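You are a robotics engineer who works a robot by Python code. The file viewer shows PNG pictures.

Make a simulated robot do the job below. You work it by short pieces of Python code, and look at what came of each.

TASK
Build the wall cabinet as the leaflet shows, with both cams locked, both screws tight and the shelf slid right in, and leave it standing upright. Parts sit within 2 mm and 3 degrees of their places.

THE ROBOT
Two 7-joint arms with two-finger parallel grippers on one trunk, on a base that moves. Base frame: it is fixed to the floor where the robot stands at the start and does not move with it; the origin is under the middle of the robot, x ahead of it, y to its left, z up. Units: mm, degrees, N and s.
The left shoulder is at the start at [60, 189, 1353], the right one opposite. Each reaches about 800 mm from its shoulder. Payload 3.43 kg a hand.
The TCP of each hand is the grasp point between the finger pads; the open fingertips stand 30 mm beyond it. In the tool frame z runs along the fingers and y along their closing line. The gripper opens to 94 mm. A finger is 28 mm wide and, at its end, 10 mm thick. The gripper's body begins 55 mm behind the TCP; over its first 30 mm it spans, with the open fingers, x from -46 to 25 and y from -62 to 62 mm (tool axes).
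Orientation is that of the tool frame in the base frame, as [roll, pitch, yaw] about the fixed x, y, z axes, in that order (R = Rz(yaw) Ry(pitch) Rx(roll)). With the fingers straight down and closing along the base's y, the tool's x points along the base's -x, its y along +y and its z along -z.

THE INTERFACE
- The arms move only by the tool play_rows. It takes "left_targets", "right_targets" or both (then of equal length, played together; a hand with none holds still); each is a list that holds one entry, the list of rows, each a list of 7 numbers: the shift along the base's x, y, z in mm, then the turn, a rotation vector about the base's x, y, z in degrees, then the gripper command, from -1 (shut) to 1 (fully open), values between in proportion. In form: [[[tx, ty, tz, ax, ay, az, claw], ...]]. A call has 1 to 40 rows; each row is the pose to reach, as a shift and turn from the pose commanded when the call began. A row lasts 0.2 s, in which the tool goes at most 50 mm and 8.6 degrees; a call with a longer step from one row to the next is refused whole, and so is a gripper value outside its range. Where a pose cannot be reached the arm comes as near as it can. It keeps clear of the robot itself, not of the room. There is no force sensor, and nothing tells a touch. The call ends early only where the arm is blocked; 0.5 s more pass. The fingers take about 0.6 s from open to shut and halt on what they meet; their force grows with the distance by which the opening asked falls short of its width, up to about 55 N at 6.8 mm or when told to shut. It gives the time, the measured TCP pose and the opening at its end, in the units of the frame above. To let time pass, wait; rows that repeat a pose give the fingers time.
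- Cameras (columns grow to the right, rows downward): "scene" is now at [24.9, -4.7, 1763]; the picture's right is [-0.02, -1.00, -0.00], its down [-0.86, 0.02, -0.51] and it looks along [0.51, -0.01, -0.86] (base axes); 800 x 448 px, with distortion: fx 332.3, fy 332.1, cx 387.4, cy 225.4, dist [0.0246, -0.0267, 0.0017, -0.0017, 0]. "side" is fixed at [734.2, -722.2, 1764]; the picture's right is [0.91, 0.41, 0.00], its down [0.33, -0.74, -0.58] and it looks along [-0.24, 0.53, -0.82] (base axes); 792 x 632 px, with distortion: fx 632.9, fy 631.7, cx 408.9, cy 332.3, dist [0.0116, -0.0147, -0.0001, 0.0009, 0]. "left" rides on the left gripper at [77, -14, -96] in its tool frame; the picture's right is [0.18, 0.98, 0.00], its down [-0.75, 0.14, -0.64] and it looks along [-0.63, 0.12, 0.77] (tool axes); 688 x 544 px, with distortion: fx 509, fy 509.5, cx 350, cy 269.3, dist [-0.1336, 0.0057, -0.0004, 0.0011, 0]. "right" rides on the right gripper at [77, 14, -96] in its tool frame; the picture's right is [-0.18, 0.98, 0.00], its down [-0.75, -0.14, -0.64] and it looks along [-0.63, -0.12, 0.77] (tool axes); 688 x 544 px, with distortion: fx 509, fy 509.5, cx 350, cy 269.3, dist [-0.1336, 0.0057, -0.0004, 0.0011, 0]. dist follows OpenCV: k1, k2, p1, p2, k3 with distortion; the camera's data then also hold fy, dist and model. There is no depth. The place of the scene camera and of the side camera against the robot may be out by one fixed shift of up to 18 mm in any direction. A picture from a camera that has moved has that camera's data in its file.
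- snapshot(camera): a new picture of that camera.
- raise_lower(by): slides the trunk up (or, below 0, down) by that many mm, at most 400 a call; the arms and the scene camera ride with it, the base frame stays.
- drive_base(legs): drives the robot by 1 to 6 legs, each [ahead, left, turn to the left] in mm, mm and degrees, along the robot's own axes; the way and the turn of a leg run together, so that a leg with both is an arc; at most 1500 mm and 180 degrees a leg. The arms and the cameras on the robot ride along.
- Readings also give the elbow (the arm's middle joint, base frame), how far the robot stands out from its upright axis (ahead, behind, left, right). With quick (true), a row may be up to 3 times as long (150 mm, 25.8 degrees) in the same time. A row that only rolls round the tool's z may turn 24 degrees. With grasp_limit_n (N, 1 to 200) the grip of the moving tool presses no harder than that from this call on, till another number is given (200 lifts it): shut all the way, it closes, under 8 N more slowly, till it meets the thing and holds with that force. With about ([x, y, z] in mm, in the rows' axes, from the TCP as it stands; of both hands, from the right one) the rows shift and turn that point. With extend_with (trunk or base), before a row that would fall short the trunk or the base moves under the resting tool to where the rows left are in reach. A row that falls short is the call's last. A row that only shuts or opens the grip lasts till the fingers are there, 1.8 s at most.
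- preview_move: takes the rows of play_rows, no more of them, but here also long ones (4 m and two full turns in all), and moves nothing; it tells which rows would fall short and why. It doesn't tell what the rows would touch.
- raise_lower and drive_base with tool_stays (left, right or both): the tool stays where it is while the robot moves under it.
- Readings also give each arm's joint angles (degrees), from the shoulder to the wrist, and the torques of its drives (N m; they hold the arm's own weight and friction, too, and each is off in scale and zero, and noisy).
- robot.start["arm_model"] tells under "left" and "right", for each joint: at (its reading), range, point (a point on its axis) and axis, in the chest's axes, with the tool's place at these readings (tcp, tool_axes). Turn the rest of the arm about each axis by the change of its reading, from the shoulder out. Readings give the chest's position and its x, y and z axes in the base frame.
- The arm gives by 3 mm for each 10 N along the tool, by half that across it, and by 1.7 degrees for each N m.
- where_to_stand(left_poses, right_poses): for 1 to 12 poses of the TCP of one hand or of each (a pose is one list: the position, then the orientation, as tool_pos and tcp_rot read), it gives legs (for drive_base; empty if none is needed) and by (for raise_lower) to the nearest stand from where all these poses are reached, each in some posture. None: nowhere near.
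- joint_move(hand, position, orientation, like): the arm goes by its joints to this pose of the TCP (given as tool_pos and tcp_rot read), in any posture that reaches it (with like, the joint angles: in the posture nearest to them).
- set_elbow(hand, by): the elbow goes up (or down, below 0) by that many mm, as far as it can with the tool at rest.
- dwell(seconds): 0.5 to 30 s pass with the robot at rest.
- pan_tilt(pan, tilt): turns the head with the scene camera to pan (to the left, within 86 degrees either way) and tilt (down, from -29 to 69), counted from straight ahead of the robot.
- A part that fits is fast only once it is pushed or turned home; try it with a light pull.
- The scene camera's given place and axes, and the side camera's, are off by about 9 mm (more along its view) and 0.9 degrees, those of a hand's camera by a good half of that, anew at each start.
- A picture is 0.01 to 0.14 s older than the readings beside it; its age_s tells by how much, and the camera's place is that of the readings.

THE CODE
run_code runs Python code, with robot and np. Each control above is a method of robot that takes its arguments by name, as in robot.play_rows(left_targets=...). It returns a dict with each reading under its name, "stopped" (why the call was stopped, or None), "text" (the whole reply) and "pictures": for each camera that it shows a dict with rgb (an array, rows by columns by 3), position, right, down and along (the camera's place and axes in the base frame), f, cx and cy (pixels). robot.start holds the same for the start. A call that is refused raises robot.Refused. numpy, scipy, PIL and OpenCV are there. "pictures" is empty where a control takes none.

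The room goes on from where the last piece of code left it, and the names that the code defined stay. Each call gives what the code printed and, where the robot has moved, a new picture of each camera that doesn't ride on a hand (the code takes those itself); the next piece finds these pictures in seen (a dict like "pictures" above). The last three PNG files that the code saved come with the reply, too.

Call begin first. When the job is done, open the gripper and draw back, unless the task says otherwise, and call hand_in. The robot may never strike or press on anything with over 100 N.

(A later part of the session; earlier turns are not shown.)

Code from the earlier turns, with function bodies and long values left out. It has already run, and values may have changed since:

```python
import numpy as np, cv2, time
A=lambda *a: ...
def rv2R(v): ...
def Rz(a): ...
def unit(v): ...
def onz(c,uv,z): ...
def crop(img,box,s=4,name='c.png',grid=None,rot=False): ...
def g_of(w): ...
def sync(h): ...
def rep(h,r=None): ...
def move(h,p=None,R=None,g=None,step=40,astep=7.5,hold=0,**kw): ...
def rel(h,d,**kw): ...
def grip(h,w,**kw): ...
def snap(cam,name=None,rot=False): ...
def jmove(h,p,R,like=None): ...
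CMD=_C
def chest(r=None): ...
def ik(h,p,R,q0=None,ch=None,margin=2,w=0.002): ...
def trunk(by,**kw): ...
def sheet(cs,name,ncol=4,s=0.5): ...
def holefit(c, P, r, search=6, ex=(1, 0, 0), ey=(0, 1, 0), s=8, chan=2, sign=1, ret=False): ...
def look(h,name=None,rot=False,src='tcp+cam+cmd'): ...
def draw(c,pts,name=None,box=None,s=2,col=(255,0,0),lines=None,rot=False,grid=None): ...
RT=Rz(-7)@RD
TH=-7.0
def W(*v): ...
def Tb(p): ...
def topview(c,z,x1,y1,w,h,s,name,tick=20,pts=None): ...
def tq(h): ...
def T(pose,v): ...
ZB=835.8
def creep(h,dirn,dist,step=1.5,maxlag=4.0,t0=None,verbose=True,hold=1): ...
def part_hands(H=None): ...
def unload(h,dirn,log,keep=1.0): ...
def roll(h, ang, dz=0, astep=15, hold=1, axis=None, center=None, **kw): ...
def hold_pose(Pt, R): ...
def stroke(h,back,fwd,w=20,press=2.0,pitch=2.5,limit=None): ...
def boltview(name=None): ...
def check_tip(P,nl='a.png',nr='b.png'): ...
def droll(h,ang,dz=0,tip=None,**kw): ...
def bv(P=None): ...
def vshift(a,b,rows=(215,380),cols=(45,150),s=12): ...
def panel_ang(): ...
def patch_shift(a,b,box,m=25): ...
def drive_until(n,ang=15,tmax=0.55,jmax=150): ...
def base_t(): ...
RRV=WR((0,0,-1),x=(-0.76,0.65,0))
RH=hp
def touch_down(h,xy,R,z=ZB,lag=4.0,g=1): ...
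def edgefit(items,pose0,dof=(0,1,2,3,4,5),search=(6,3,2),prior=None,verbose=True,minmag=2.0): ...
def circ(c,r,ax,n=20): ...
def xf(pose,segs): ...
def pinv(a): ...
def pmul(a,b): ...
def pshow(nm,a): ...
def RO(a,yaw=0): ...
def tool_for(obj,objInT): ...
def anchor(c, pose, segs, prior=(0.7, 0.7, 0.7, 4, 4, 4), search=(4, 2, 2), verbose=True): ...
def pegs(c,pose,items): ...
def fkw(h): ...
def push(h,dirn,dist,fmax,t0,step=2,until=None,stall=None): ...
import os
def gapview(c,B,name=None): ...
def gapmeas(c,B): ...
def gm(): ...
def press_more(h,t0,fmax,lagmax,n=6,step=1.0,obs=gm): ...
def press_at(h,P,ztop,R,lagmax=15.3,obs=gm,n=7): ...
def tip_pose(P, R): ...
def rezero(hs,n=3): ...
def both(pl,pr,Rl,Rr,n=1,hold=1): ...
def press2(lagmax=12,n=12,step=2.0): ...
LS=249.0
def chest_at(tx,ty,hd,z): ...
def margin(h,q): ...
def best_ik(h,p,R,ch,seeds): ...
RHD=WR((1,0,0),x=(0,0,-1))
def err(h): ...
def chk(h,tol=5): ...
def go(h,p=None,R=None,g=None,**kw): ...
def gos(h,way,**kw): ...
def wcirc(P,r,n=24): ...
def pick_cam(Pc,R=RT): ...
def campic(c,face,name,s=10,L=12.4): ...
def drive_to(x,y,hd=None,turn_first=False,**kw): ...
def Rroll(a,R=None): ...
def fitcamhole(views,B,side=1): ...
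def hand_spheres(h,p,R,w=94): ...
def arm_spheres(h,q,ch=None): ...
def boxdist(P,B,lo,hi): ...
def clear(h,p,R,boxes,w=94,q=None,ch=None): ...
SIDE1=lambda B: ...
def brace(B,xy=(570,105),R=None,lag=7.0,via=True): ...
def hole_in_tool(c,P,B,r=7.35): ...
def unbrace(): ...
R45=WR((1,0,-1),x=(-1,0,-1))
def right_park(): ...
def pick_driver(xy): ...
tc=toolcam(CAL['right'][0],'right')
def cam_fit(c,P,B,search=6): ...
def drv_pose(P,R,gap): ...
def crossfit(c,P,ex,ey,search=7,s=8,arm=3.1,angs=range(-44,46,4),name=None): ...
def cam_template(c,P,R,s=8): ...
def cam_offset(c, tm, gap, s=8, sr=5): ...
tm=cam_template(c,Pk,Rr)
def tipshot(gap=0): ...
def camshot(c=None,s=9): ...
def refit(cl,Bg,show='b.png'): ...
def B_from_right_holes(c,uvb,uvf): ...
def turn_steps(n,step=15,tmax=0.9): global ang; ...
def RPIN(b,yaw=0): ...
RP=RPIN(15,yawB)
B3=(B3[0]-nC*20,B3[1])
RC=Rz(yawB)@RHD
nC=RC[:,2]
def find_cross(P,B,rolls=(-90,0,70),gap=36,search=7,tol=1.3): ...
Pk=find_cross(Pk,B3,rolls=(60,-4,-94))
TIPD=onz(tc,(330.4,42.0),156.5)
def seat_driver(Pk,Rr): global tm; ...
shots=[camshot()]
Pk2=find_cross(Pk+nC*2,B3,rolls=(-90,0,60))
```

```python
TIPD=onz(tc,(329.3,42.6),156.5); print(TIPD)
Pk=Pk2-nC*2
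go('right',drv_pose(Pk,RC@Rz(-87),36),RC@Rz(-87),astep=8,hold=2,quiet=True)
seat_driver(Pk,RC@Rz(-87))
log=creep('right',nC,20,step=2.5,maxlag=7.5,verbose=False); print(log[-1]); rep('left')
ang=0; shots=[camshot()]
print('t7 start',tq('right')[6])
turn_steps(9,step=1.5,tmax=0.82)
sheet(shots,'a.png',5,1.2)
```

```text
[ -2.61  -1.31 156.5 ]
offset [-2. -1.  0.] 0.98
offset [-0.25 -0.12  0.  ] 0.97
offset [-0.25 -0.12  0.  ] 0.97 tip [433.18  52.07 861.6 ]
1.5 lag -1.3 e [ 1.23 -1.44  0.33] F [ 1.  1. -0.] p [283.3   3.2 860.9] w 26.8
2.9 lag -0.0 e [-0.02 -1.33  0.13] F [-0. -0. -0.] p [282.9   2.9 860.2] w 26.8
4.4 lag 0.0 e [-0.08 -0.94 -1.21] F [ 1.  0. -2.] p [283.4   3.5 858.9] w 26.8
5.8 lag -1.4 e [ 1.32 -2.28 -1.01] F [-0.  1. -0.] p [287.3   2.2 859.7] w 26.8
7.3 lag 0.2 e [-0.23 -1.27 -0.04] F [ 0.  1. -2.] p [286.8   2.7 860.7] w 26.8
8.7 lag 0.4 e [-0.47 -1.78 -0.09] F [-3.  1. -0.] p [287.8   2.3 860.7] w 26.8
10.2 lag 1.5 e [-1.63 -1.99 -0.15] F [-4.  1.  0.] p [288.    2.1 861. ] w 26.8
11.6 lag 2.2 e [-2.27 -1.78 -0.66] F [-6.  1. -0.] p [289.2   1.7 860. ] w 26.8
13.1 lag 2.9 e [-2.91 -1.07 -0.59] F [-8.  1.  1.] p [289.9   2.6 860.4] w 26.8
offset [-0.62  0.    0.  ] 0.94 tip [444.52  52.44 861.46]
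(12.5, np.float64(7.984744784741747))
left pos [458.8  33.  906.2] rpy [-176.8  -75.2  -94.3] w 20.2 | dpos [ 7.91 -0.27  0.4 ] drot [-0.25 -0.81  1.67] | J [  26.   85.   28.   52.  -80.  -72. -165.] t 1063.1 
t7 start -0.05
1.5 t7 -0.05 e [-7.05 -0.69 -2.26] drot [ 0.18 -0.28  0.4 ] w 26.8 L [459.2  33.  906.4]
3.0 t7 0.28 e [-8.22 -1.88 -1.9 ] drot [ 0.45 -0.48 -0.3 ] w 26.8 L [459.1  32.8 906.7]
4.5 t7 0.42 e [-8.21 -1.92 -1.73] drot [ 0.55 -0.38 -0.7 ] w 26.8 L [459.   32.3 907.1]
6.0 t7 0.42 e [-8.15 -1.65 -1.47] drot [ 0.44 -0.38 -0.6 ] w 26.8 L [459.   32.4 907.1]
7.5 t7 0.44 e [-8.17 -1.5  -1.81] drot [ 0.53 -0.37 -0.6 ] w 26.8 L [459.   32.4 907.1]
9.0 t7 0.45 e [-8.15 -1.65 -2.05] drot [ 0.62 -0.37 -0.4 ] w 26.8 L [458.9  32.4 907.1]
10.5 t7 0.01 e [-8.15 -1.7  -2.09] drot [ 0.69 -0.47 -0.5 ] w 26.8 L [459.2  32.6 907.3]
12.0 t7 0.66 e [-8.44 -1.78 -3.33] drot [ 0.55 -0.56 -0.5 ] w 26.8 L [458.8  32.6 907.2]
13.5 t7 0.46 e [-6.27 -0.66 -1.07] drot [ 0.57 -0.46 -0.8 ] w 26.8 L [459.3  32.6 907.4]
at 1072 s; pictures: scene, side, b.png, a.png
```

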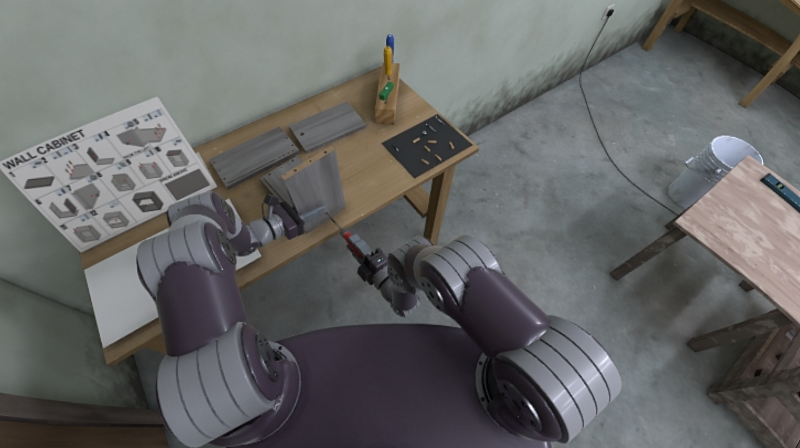

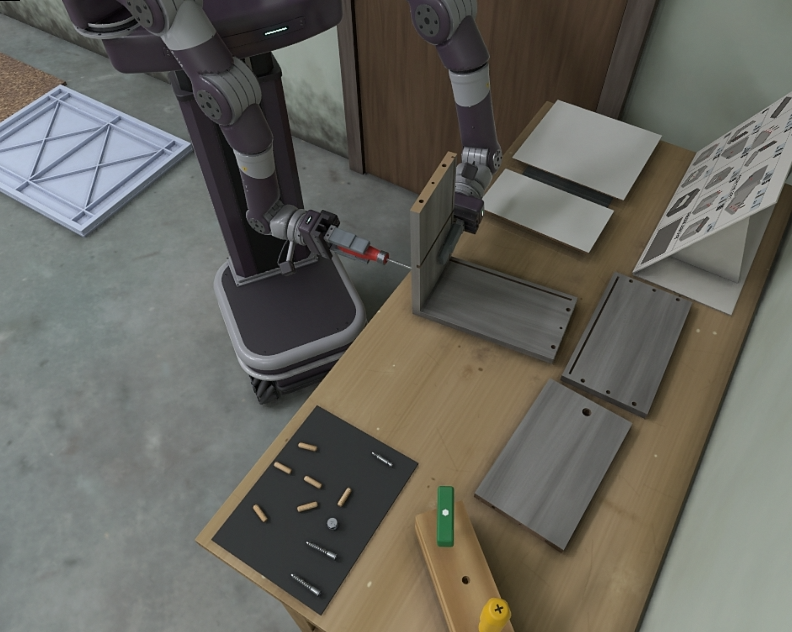

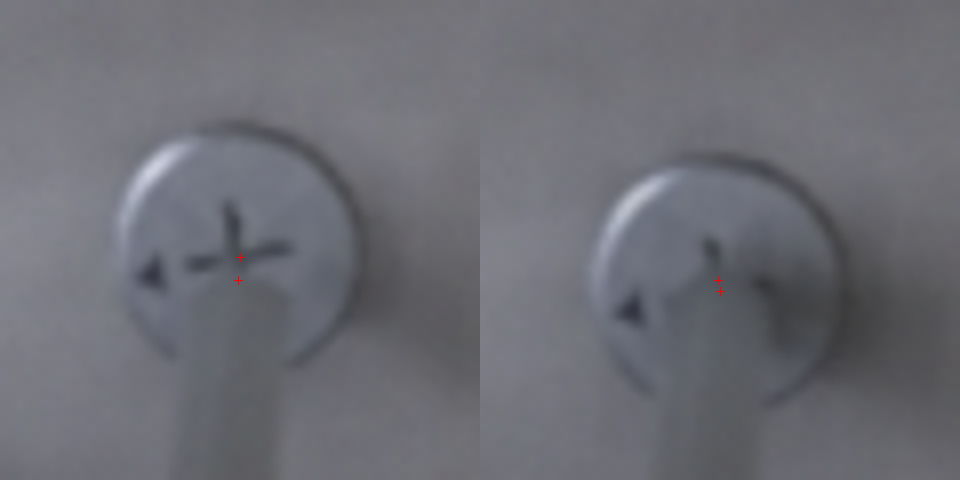

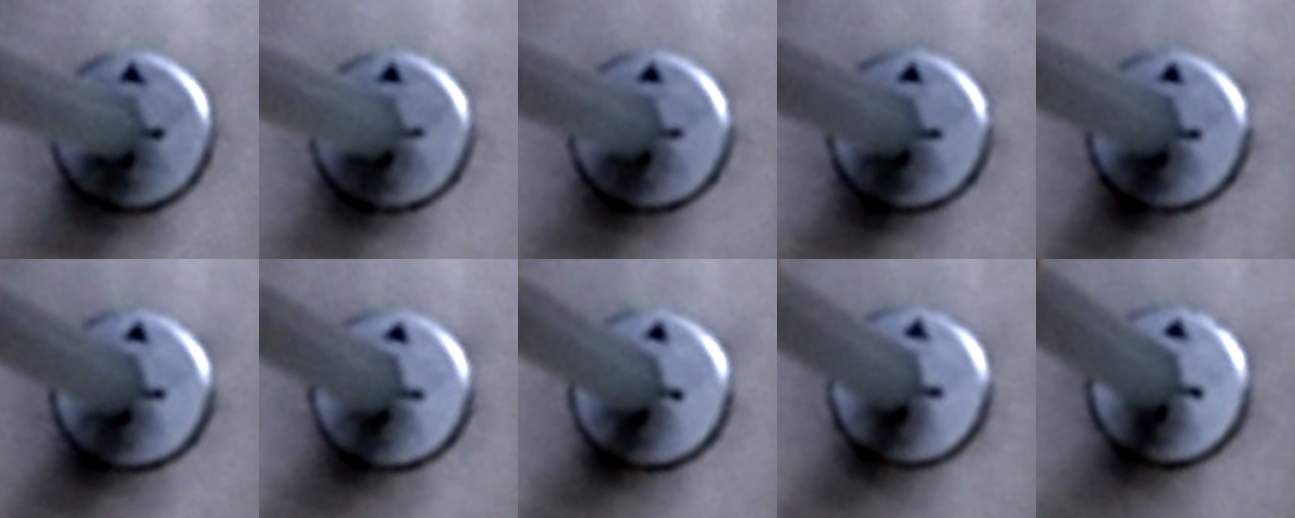

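```python
print(os.listdir('.'))
for k,v in list(globals().items()):
    if isinstance(v,dict) and 'rgb' in v and 'position' in v:
        print(k,v['rgb'].shape,Tb(v['position']).round(0),Tb(v['along']).round(2))
    elif isinstance(v,list) and v and isinstance(v[0],dict) and 'rgb' in v[0]:
        print(k,'list',len(v),[Tb(x['position']).round(0) for x in v[:4]])
```

```text
['now.json', '.link', 'r.png', 'lib3.py', '.new', 'a.png', 'lib4.py', '.mark', 'c.png', '.shown', 'lib6.py', 'l.png', 'lib.py', 'lib2.py', 'printed.txt', 'lib5.py', 'pics', 'b.png']
sc (448, 800, 3) [  25.   -2. 1763.] [ 0.5   0.05 -0.86]
sd (632, 792, 3) [ 817. -627. 1764.] [-0.3   0.49 -0.82]
c (544, 688, 3) [157.   3. 819.] [0.77 0.55 0.32]
sc2 (448, 800, 3) [  26.    1. 1763.] [ 0.5   0.05 -0.86]
sd2 (632, 792, 3) [ 817. -627. 1764.] [-0.3   0.49 -0.82]
c0 (544, 688, 3) [ 476.    2. 1010.] [ 0.57 -0.3  -0.76]
tc (544, 688, 3) [ 59.  27. -88.] [-0.61 -0.19  0.77]
cl (544, 688, 3) [ 450.  161. 1000.] [-0.07 -0.57 -0.82]
cr (544, 688, 3) [ 419.   -3. 1228.] [ 0.11  0.63 -0.77]
h0 (544, 688, 3) [595. 263. 978.] [-0.43 -0.49 -0.75]
h1 (544, 688, 3) [619. 220. 978.] [-0.65 -0.1  -0.75]
h2 (544, 688, 3) [595. 263. 976.] [-0.43 -0.49 -0.76]
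t1 (544, 688, 3) [ 547. -326. 1128.] [ 0.74 -0.36 -0.58]
t2 (544, 688, 3) [ 509. -478. 1081.] [ 0.85  0.14 -0.5 ]
c1 (544, 688, 3) [ 523. -337. 1018.] [ 0.63 -0.11 -0.77]
c2 (544, 688, 3) [ 530. -337.  968.] [ 0.63 -0.11 -0.77]
ca (544, 688, 3) [ 532. -338.  947.] [ 0.63 -0.11 -0.77]
cb (544, 688, 3) [ 532. -338.  997.] [ 0.63 -0.11 -0.77]
c_ (544, 688, 3) [ 693. -412. 1158.] [ 0.64  0.1  -0.77]
sdn (632, 792, 3) [ 817. -627. 1764.] [-0.3   0.49 -0.82]
cA (544, 688, 3) [581. 442. 955.] [-0.1  -0.98 -0.2 ]
cB (544, 688, 3) [352. 362. 974.] [ 0.71 -0.62 -0.33]
cA2 (544, 688, 3) [581. 445. 955.] [-0.09 -0.98 -0.2 ]
cB2 (544, 688, 3) [350. 362. 972.] [ 0.71 -0.62 -0.33]
cs (632, 792, 3) [ 817. -627. 1764.] [-0.3   0.49 -0.82]
c3 (544, 688, 3) [ 474. -337.  968.] [ 0.63 -0.11 -0.77]
cc (544, 688, 3) [ 474. -337.  968.] [ 0.63 -0.11 -0.77]
r1 (544, 688, 3) [252.  80. 799.] [ 0.77 -0.11  0.63]
views list 3 [array([158., 117., 880.]), array([158.,  75., 797.]), array([157.,   3., 819.])]
s0 (632, 792, 3) [ 817. -627. 1764.] [-0.3   0.49 -0.82]
s1 (632, 792, 3) [ 817. -627. 1764.] [-0.3   0.49 -0.82]
at 1072 s; pictures: none, as the robot has not moved
```

```python
droll('right',-3,astep=8,hold=1,quiet=True)
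rel('right',-nC*22,step=4,quiet=True); rel('right',-nC*28,step=12,hold=2,quiet=True)
c=look('right'); f=crossfit(c,Pk,B3[1][:,0],(0,0,1),7,angs=range(-44,46,1)); print('cross angle',f['ang'],f['score'])
pPin=CMD['left'][0].copy()
grip('left',50,quiet=True)
gos('left',[(pPin-RP[:,2]*95,RP),(pPin-RP[:,2]*130+A(0,0,25),RP,1),(W(390,380,1040),RPIN(35,0))],step=25,quiet=True)
sdn=snap('side'); scn=snap('scene')
print(Tb(onz(sdn,(635,270),820)))
crop(scn,(0,80,260,270),4,'a.png',grid=20);
```

```text
cross angle 8 0.9652426838874817
[771.87 302.81 820.  ]
at 1082 s; pictures: scene, side, a.png
```

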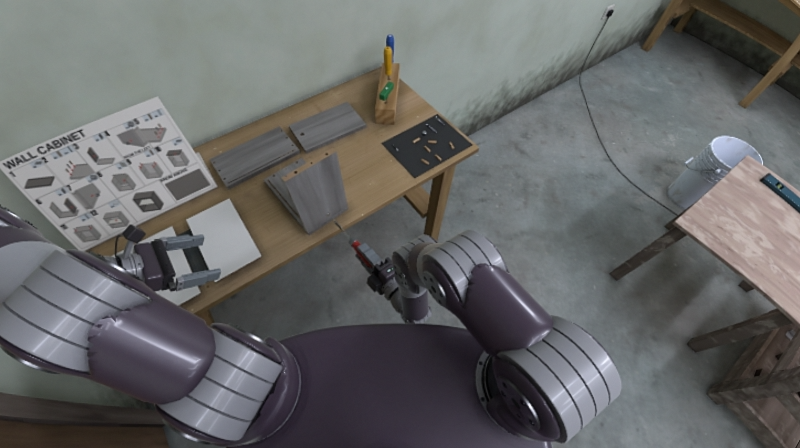

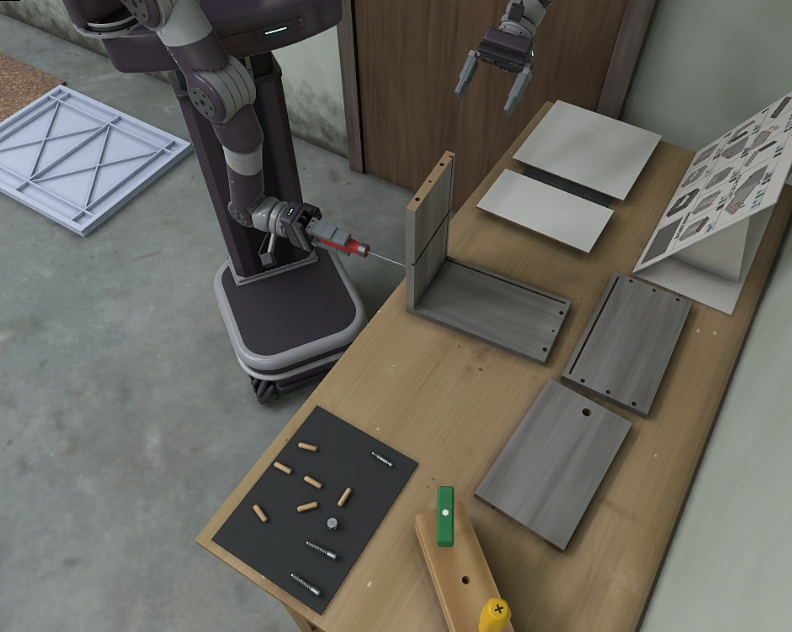

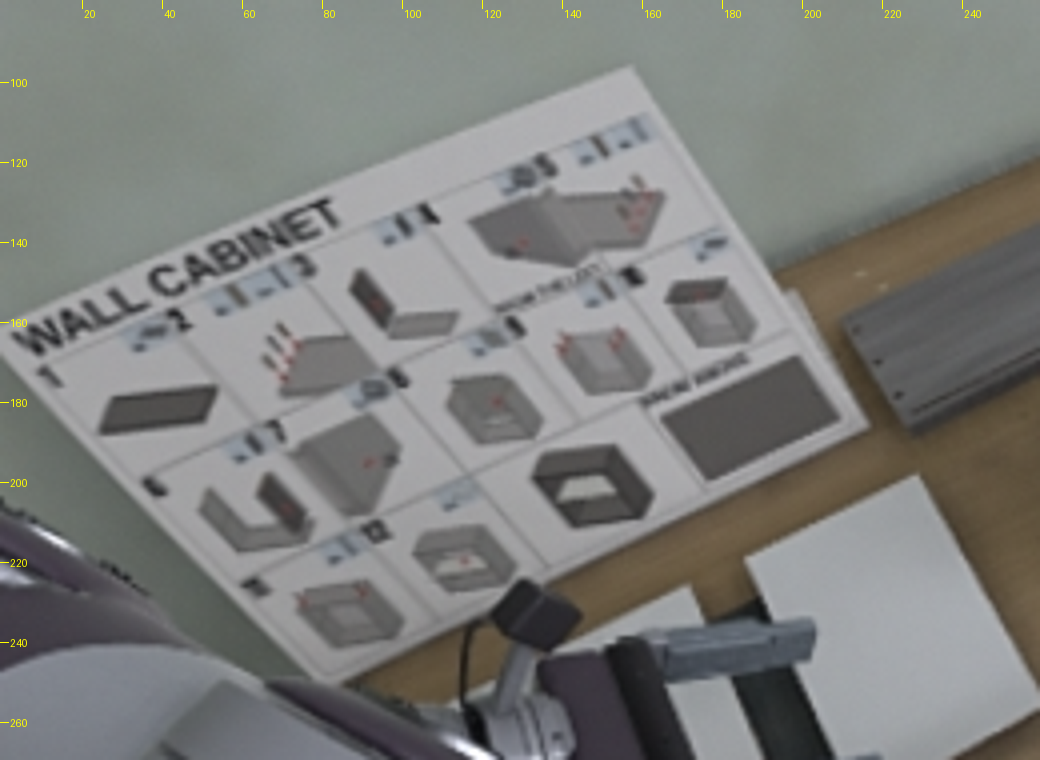

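```python
gos('left',[(pPin-RP[:,2]*130+A(0,0,25),RP,g_of(50)),(pPin-RP[:,2]*95,RP)],step=25,quiet=True,hold=1)
move('left',pPin,RP,g=g_of(44),step=12,hold=2,quiet=True); grip('left',0)
Rr=RC@Rz(-82)
go('right',drv_pose(Pk,Rr,36),Rr,astep=8,hold=3,quiet=True)
c=look('right'); draw(c,[T(c['pose'],TIPD)],'c.png',(290,0,370,90),8,grid=10)
seat_driver(Pk,Rr)
log=creep('right',nC,20,step=2.5,maxlag=8,verbose=False); print(log[-1]); rep('left')
ang=0; shots=[camshot()]
print('t7 start',tq('right')[6])
turn_steps(9,step=2.5,tmax=0.8)
sheet(shots,'a.png',5,1.2)
```

```text
left pos [449.6  33.6 905.3] rpy [179.4 -75.  -92.2] w 20.2 | dpos [-1.29  0.33 -0.5 ] drot [0.01 0.16 0.1 ] | J [  26.   83.   30.   50.  -82.  -72. -163.] t 1087.0 
offset [-2.38 -1.25  0.  ] 0.97
offset [-1.38 -0.25  0.  ] 0.95
offset [0.25 0.38 0.  ] 0.95 tip [434.42  52.65 861.48]
1.5 lag -1.1 e [ 0.93 -2.49 -1.03] F [-0. -1. -1.] p [281.8   2.4 860. ] w 26.8
2.9 lag -1.9 e [ 1.82 -1.3  -1.26] F [-0. -0. -1.] p [283.8   4.8 859.6] w 26.8
4.4 lag -1.5 e [ 1.39 -1.61 -0.57] F [-1. -1. -1.] p [286.    4.3 860.3] w 26.8
5.8 lag -1.2 e [ 1.09 -1.53 -0.65] F [-0.  1. -1.] p [287.    3.9 860.5] w 26.8
7.3 lag -0.7 e [ 0.61 -2.38 -2.18] F [-1. -0. -2.] p [287.6   3.2 858.3] w 26.8
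8.7 lag 0.5 e [-0.66 -2.27 -1.5 ] F [-4. -1. -1.] p [287.5   3.8 859.2] w 26.8
10.2 lag 1.6 e [-1.67 -1.74 -0.45] F [-7. -1.  1.] p [287.9   4.5 861.1] w 26.8
11.6 lag 1.6 e [-1.76 -2.15 -1.3 ] F [-9. -2.  1.] p [289.5   3.1 859.7] w 26.8
13.1 lag 2.5 e [-2.59 -1.   -1.12] F [-10.   0.   0.] p [290.6   4.1 859.7] w 26.8
offset [-0.75 -0.12  0.  ] 0.93 tip [444.66  53.52 861.68]
(15.0, np.float64(9.228205064885595))
left pos [458.7  33.3 907.2] rpy [-175.8  -75.3  -95.1] w 20.3 | dpos [7.81 0.03 1.4 ] drot [-0.37 -1.05  1.84] | J [  26.   84.   30.   50.  -80.  -72. -164.] t 1103.5 
t7 start -0.02
2.5 t7 0.15 e [-8.92 -0.75 -2.15] drot [ 0.49 -0.08 -0.1 ] w 26.8 L [458.6  33.2 907.4]
5.0 t7 0.50 e [-8.26 -2.06 -2.05] drot [ 0.58 -0.08 -1.  ] w 26.8 L [460.2  32.7 906.6]
7.5 t7 0.80 e [-8.75 -0.59 -3.05] drot [ 0.38 -0.08 -1.2 ] w 26.8 L [460.4  33.9 906.2]
10.0 t7 0.74 e [-8.72 -0.88 -3.46] drot [ 0.52 -0.27 -1.  ] w 26.8 L [460.5  33.8 906.6]
12.5 t7 0.43 e [-8.5  -1.04 -2.97] drot [ 0.2  -0.26 -0.3 ] w 27.2 L [460.7  33.9 906.4]
PROBLEM stopped in row 3 (right hand): the arm was blocked; the commanded pose is now the measured one []
right pos [297.4   4.7 856.2] rpy [-89.3  22.3 -92.5] w 27.2 | dpos [-10.77   0.11  -4.19] drot [-0.73 -0.61  0.11] | J [-33.  99.  34.  49.  -6. -93. -68.] t 1111.2 STOP stopped in row 3 (right hand): the arm was blocked; the commanded pose is now the measured one
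Traceback (most recent call last):
  File "code154", line 10, in <module>
    turn_steps(9,step=2.5,tmax=0.8)
    ~~~~~~~~~~^^^^^^^^^^^^^^^^^^^^^
  File "code143", line 6, in turn_steps
    droll('right',step,astep=8,hold=2,quiet=True); ang+=step
    ~~~~~^^^^^^^^^^^^^^^^^^^^^^^^^^^^^^^^^^^^^^^^
  File "code63", line 4, in droll
    return roll(h,ang,dz,center=T(CMD[h],tip),**kw)
  File "code48", line 9, in roll
    r=play({h:ps[i:i+m]+([ps[-1]]*hold if last else [])},**({**kw} if last else {**kw,'quiet':True}))
Stop: stopped in row 3 (right hand): the arm was blocked; the commanded pose is now the measured one[]
at 1112 s; pictures: scene, side, c.png, b.png
```

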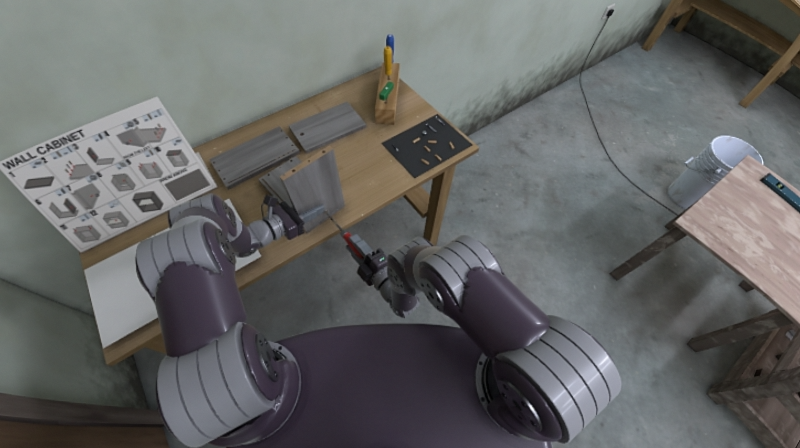

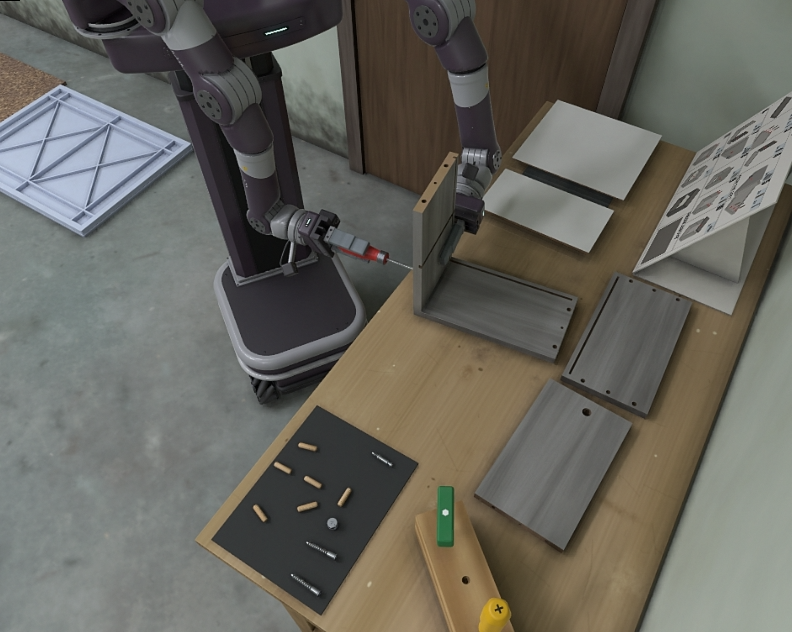

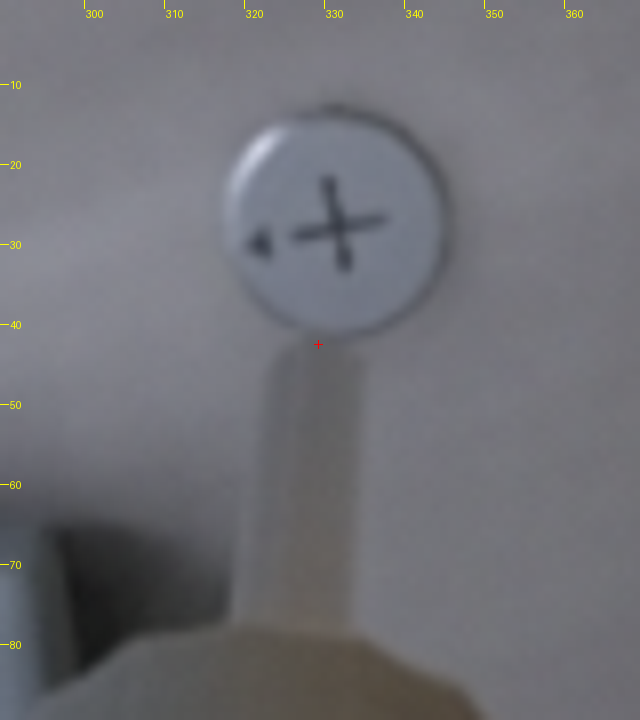

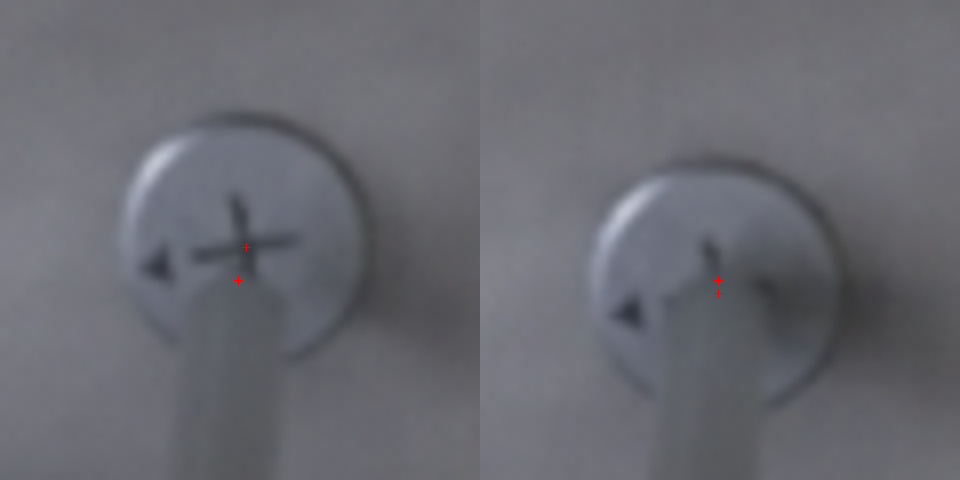

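```python
sheet(shots,'b.png',5,1.2)
rel('right',-nC*18,step=4,quiet=True); rel('right',-nC*25,step=12,hold=2,quiet=True); rep('left')
move('right',None,RC@Rz(-70),hold=2); rezero(['right'],2)
Pk2=find_cross(Pk,B3,rolls=(-70,0,60),tol=2)
c=look('right'); draw(c,[T(c['pose'],TIPD)],'c.png',(290,0,370,90),8,grid=10); rep('right')
```

```text
left pos [460.3  34.2 905.5] rpy [-178.9  -75.4  -91.8] w 20.3 | dpos [ 9.41  0.93 -0.3 ] drot [-0.41 -0.26  2.14] | J [  26.   84.   30.   50.  -80.  -72. -163.] t 1118.3 
right pos [256.8   6.4 858.6] rpy [-90.4  20.1 -92.9] w 26.9 | dpos [ 2.35 -0.46  2.4 ] drot [0.12 0.37 0.11] | J [ -32.   96.   40.   54.   -7. -100.  -71.] t 1119.0 
right rezero [ 2.15 -0.56  2.7 ] [0.2 0.1 0. ] [0.12 0.37 0.11]
-70 [437.49  50.03 860.13] ang 9 score 0.97
0 [437.33  52.28 859.63] ang 9 score 0.95
60 [437.3   52.65 860.51] ang 9 score 0.98
cross [443.62  51.86 860.99] [0.23, 0.42, 0.26] mean on plane [437.38  51.65 860.09]
right pos [248.    9.5 857.8] rpy [90.5 30.1 87.2] w 26.9 | dpos [-0.26 -0.29 -2.92] drot [-0.08  0.44 -0.17] | J [ -33.   96.   41.   56.   -6. -101.   59.] t 1127.7
at 1128 s; pictures: scene, side, b.png, a.png, c.png
```

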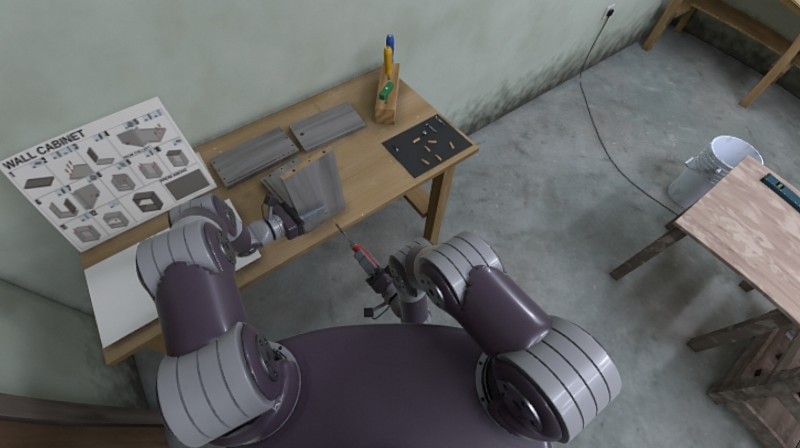

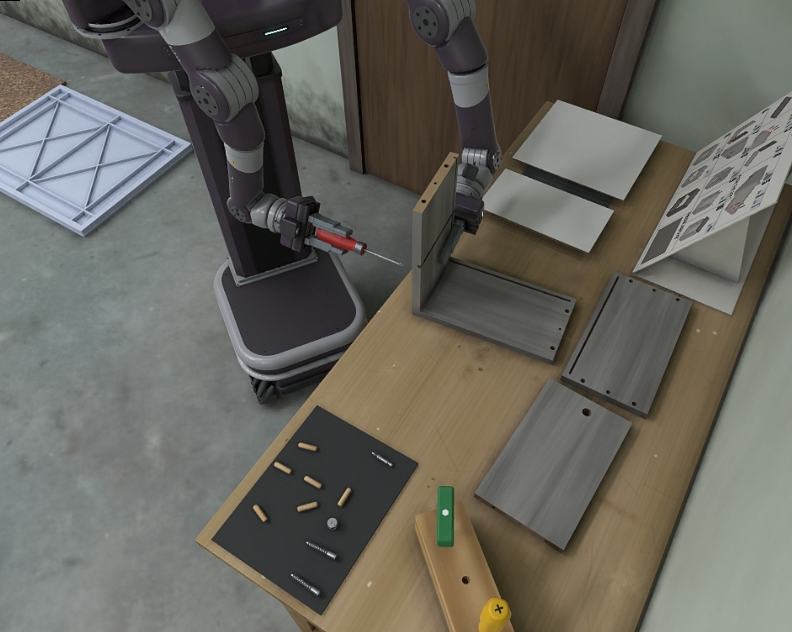

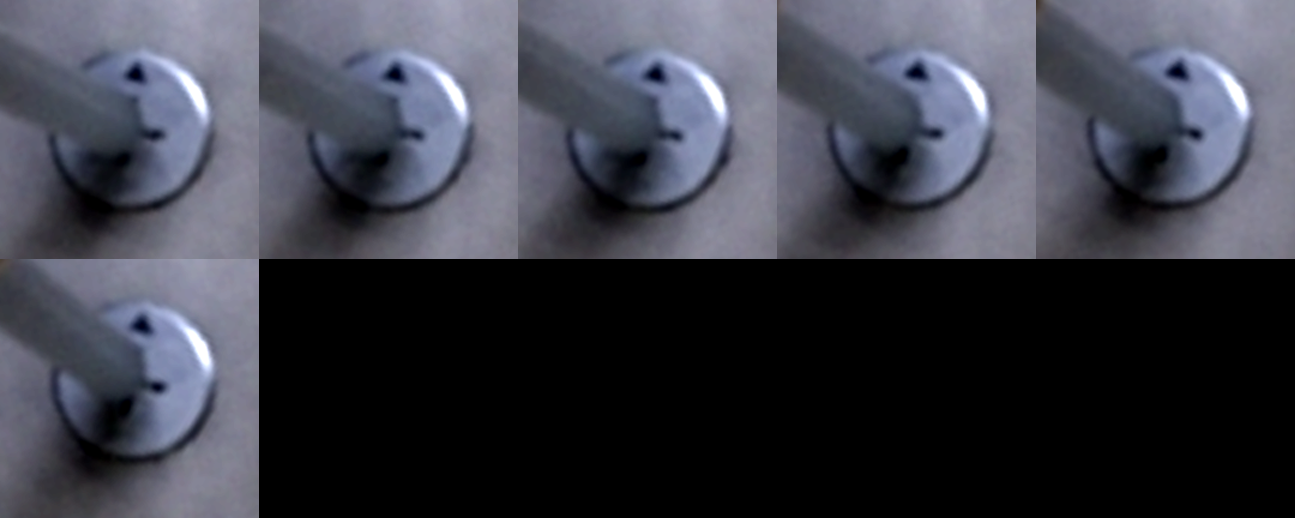

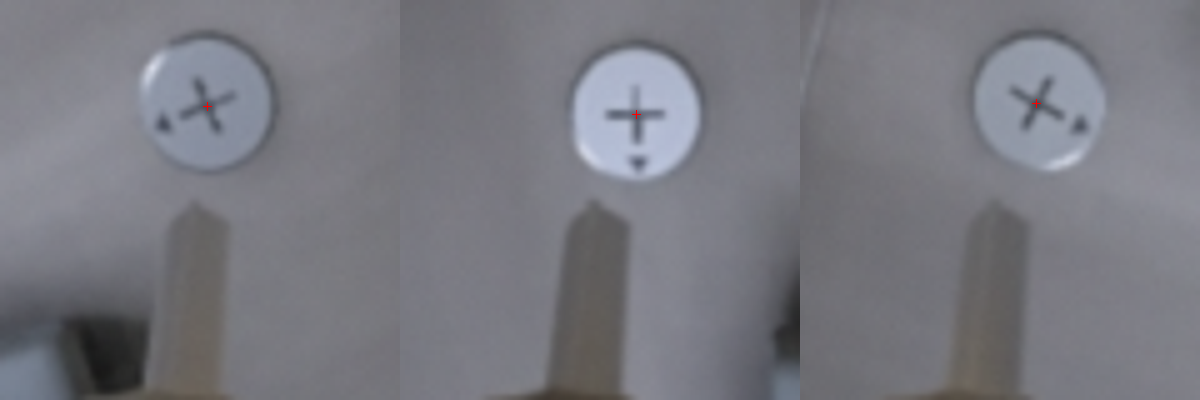

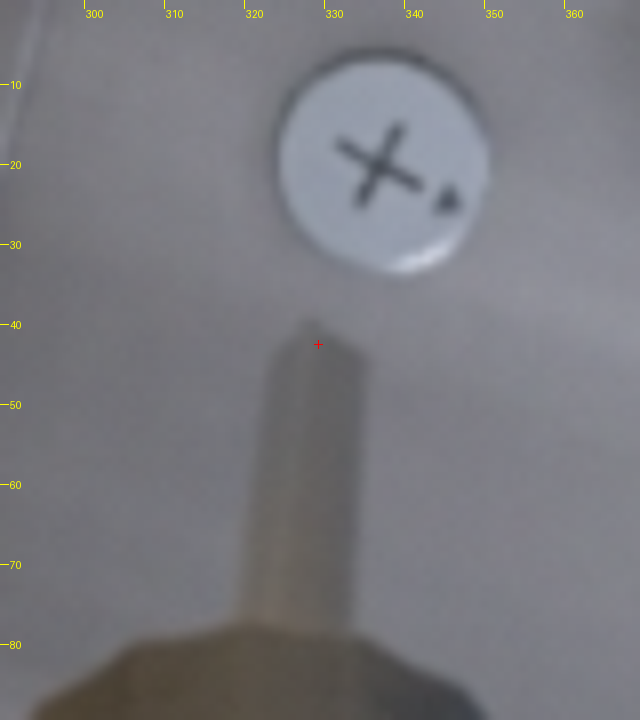

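```python
sync('left'); TIPD=onz(tc,(329.3,42.6),156.5)
def unpinch():
    p,R,g=CMD['left']; grip('left',50,quiet=True)
    gos('left',[(p-R[:,2]*95,R),(p-R[:,2]*130+A(0,0,25),R,1),(W(390,380,1040),RPIN(35,0))],step=25,quiet=True)
    jmove('left',W(290,330,1050),Rz(-35)@RT,like=(35,40,40,105,0,5,-35))
def driver_park():
    gos('right',[(W(225,50,865),RHD),(W(215,20,880),RHD),(W(170,-90,900),R45),(W(100,-170,920),Rz(-35)@R45),(W(44,-150,960),Rz(-35)@RT),(W(110,-193,1055),Rz(-35)@RT)],step=30,hold=1)
unpinch(); driver_park()
trunk(1375-chest()[0][2])
drive_to(-120,-110,TH)
rep('left'); rep('right')
```

```text
left pos [ 328.1  292.3 1050.6] rpy [-180.     0.1  137.7] w 93.3 | dpos [0.04 0.1  0.6 ] drot [-0.07 -0.07 -0.3 ] | J [ 32.  18.  29. 126.   0.   7. -33.] t 1134.8 
right pos [  84.2 -205.5 1053.2] rpy [-179.8    0.1  138. ] w 26.9 | dpos [-1.46 -0.53 -1.8 ] drot [-0.22  0.06 -0.  ] | J [  3.  39.  11. 110.  -0.  20.  -2.] t 1142.9 
chest [-94.8, 234.7, 1374.3] None []
base [-132.8, -90.0, -6.9] chest [-130.8, -91.9, 1373.0] None []
base(table) (array([-120.84, -105.51]), -6.9) L [ 160.67  215.99 1122.3 ] R [ 308.03 -319.44 1125.6 ]
left pos [ 185.8  194.8 1122.3] rpy [180.    0.1 172.2] w 93.3 | dpos [0. 0. 0.] drot [0. 0. 0.] | J [ 32.  14.  41. 118.   0.   7. -32.] t 1149.8 
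right pos [ 266.8 -354.6 1125.6] rpy [-179.6    0.2  172.2] w 26.9 | dpos [0. 0. 0.] drot [0. 0. 0.] | J [  3.  39.  11. 110.  -1.  20.  -1.] t 1149.8
at 1150 s; pictures: scene, side
```

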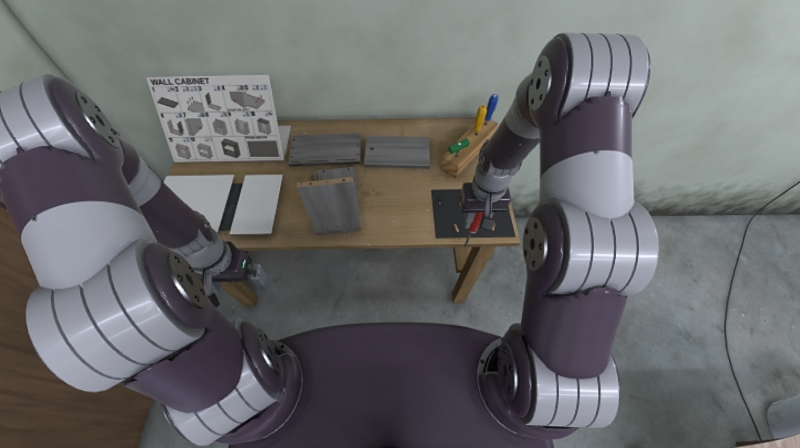

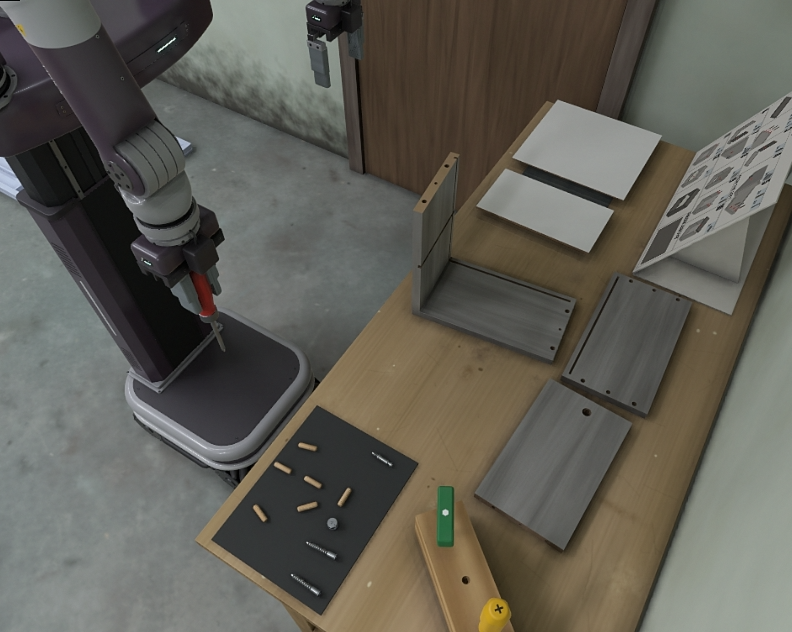

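```python
go('left',W(165,240,1160),RT,quiet=True); go('right',W(310,-310,1160),RT,quiet=True)
drive_to(265,-110)
def upright(R,tip):
    # orientation close to R in which the line from the TCP to the tip is vertical
    a=unit(R@tip); ax=np.cross(a,A(0,0,-1)); return rv2R(np.degrees(ax))@R
Ru=upright(RRV,TIPD)
gos('right',[(A(RH[0],RH[1],1160)+W(-10,10,0),Ru),(A(RH[0],RH[1],1160),Ru)],hold=1,quiet=True)
move('right',RH+A(0,0,22)-Ru@TIPD,Ru,step=20,hold=4)
c=look('right'); f=holefit(c,RH,4.5,search=5); tp=T(c['pose'],TIPD); print(Tb(f['P']),f['r'],f['rms'],'tip',Tb(tp))
draw(c,[f['P'],tp,A(tp[0],tp[1],RH[2])],'a.png',(290,0,370,80),9,grid=10);
```

```text
base [249.0, -145.4, -7.2] chest [250.0, -144.9, 1374.7] None []
base(table) (array([ 264.76, -113.98]), -7.2) L [ 552.5   232.36 1160.1 ] R [ 695.82 -316.16 1161.  ]
right pos [ 713.  -494.4 1071.5] rpy [179.7  -1.  132.6] w 26.9 | dpos [-1.86 -0.84  1.47] drot [-0.09  0.16  0.14] | J [13. 58.  7. 86.  2. 30. 26.] t 1160.3 
[ 768.7  -403.99  891.5 ] 4.314889405471715 0.42841130524527454 tip [ 768.89 -403.42  914.08]
at 1160 s; pictures: scene, side, a.png
```

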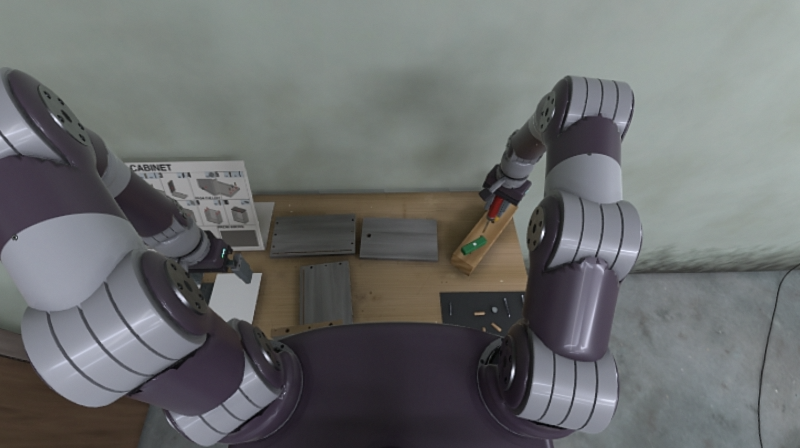

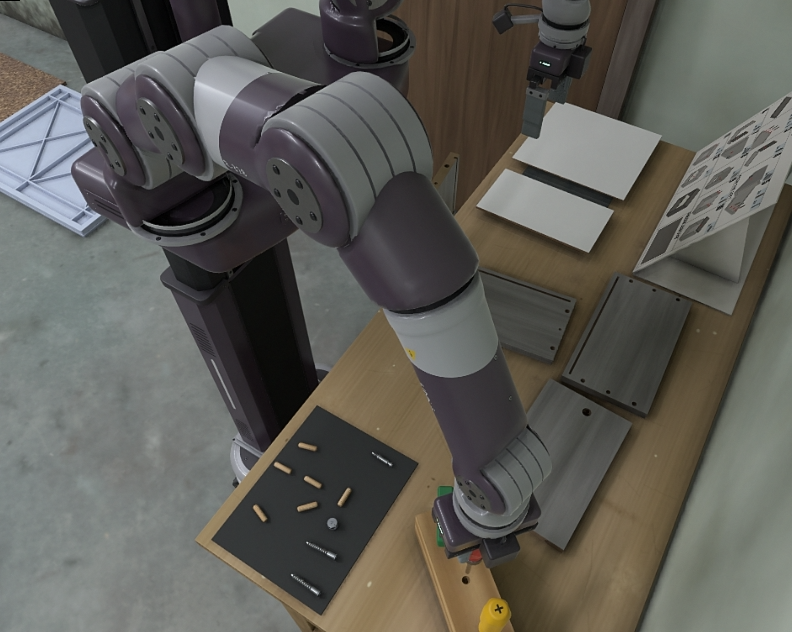

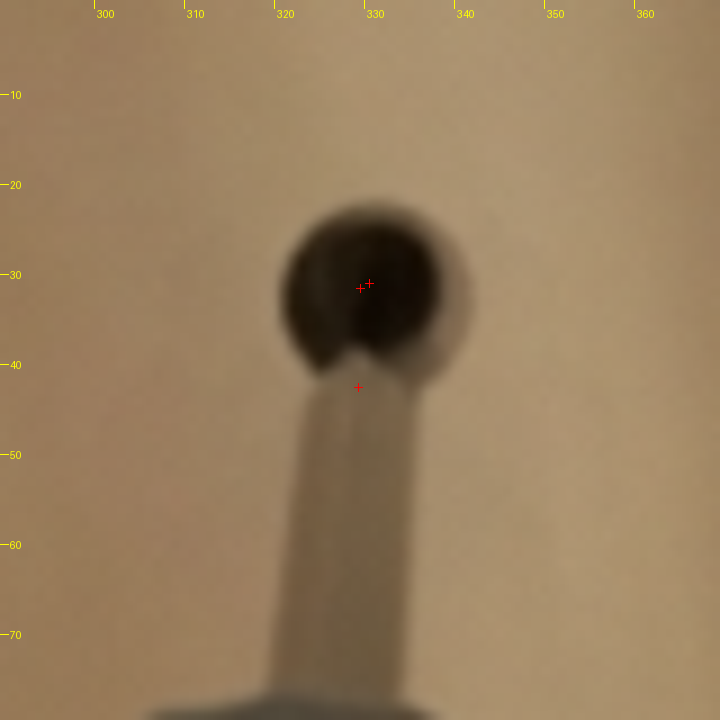

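```python
def put_driver_down(zrest=979.5):
    rel('right',(0,0,-15),step=8,hold=1,quiet=True)
    log=creep('right',(0,0,-1),16,step=4,maxlag=4,verbose=False); assert log[-1][1]<4,log
    p=CMD['right'][0]; move('right',A(p[0],p[1],zrest+6),step=12,hold=1,quiet=True); chk('right',4)
    log=creep('right',(0,0,-1),12,step=1.5,maxlag=3.0); unload('right',(0,0,-1),log,keep=1.5)
    grip('right',50); p=CMD['right'][0]; move('right',A(p[0],p[1],1075),step=20,hold=2)
put_driver_down()
c=look('right','a.png')
go('right',W(640,-330,1120),RT,g=1,quiet=True)
drive_to(175,-100)
```

```text
1.5 lag -0.0 e [ 0.71  0.04 -0.05] F [-0. -1.  1.] p [ 715.5 -493.7  984. ] w 26.9
3.0 lag 0.6 e [-0.4  -0.29  0.56] F [-1.  0.  3.] p [ 714.6 -493.7  982.3] w 26.9
4.5 lag 0.7 e [0.43 0.23 0.68] F [-1. -0.  2.] p [ 714.6 -492.3  981.3] w 26.9
6.0 lag 1.2 e [-0.32 -0.62  1.21] F [-1.  0.  4.] p [ 714.3 -493.6  980.3] w 26.9
7.5 lag 2.7 e [ 0.55 -0.24  2.74] F [-1. -0.  7.] p [ 714.8 -493.8  980.7] w 26.9
9.0 lag 4.4 e [-0.01 -0.46  4.4 ] F [-2. -0. 11.] p [ 714.4 -494.1  980.7] w 26.9
right pos [ 714.8 -492.3  978.6] rpy [179.5  -0.8 132.6] w 50.1 | dpos [-0.06  1.26 -0.8 ] drot [-0.1  -0.12  0.13] | J [13. 71.  9. 76.  2. 24. 26.] t 1170.6 
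right pos [ 713.9 -492.9 1075.6] rpy [179.5  -0.8 132.6] w 50.1 | dpos [-0.96  0.66  0.6 ] drot [-0.1  -0.12  0.13] | J [13. 56.  9. 85.  2. 30. 26.] t 1172.4 
base [164.7, -120.6, -7.3] chest [163.5, -121.1, 1373.9] None []
base(table) (array([178.47, -99.59]), -7.3) L [ 463.27  245.99 1161.  ] R [ 549.92 -314.43 1120.  ]
at 1177 s; pictures: scene, side, a.png
```

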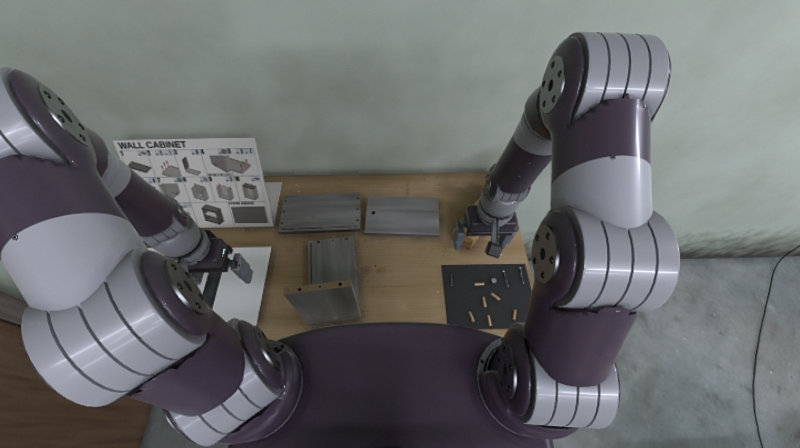

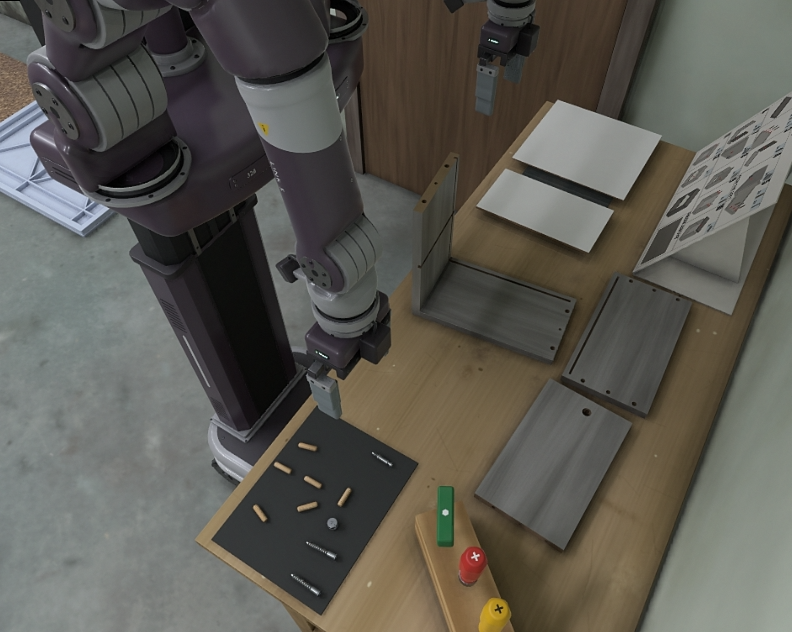

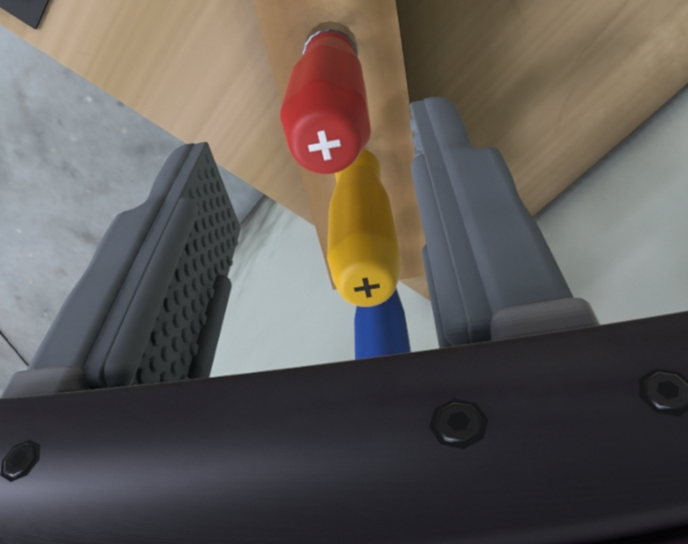

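```python
Rg=Rz(-90+6)@RT
q,e=ik('left',W(452,60,1150),Rg,A(0,30,30,110,0,10,90)); print(q.round(0),e)
gos('left',[(W(460,150,1160),Rz(-45)@RT,g_of(60)),(W(452,62,1150),Rg)],hold=4)
cl=look('left','a.png'); ZT=ZB+LS
topview(cl,ZT,490,140,180,80,6,'b.png');
```

```text
[ -8.  20.  20. 141. -83.   0.   7.] 0.0002707072187713393
left pos [ 454.9    6.7 1148.6] rpy [179.9  -0.2  88.9] w 59.4 | dpos [-1.29  0.25 -1.4 ] drot [ 0.2 -0.1 -0.1] | J [ -7.   5.  41. 129.  -2.   6. -75.] t 1180.8
at 1181 s; pictures: scene, side, a.png, b.png
```

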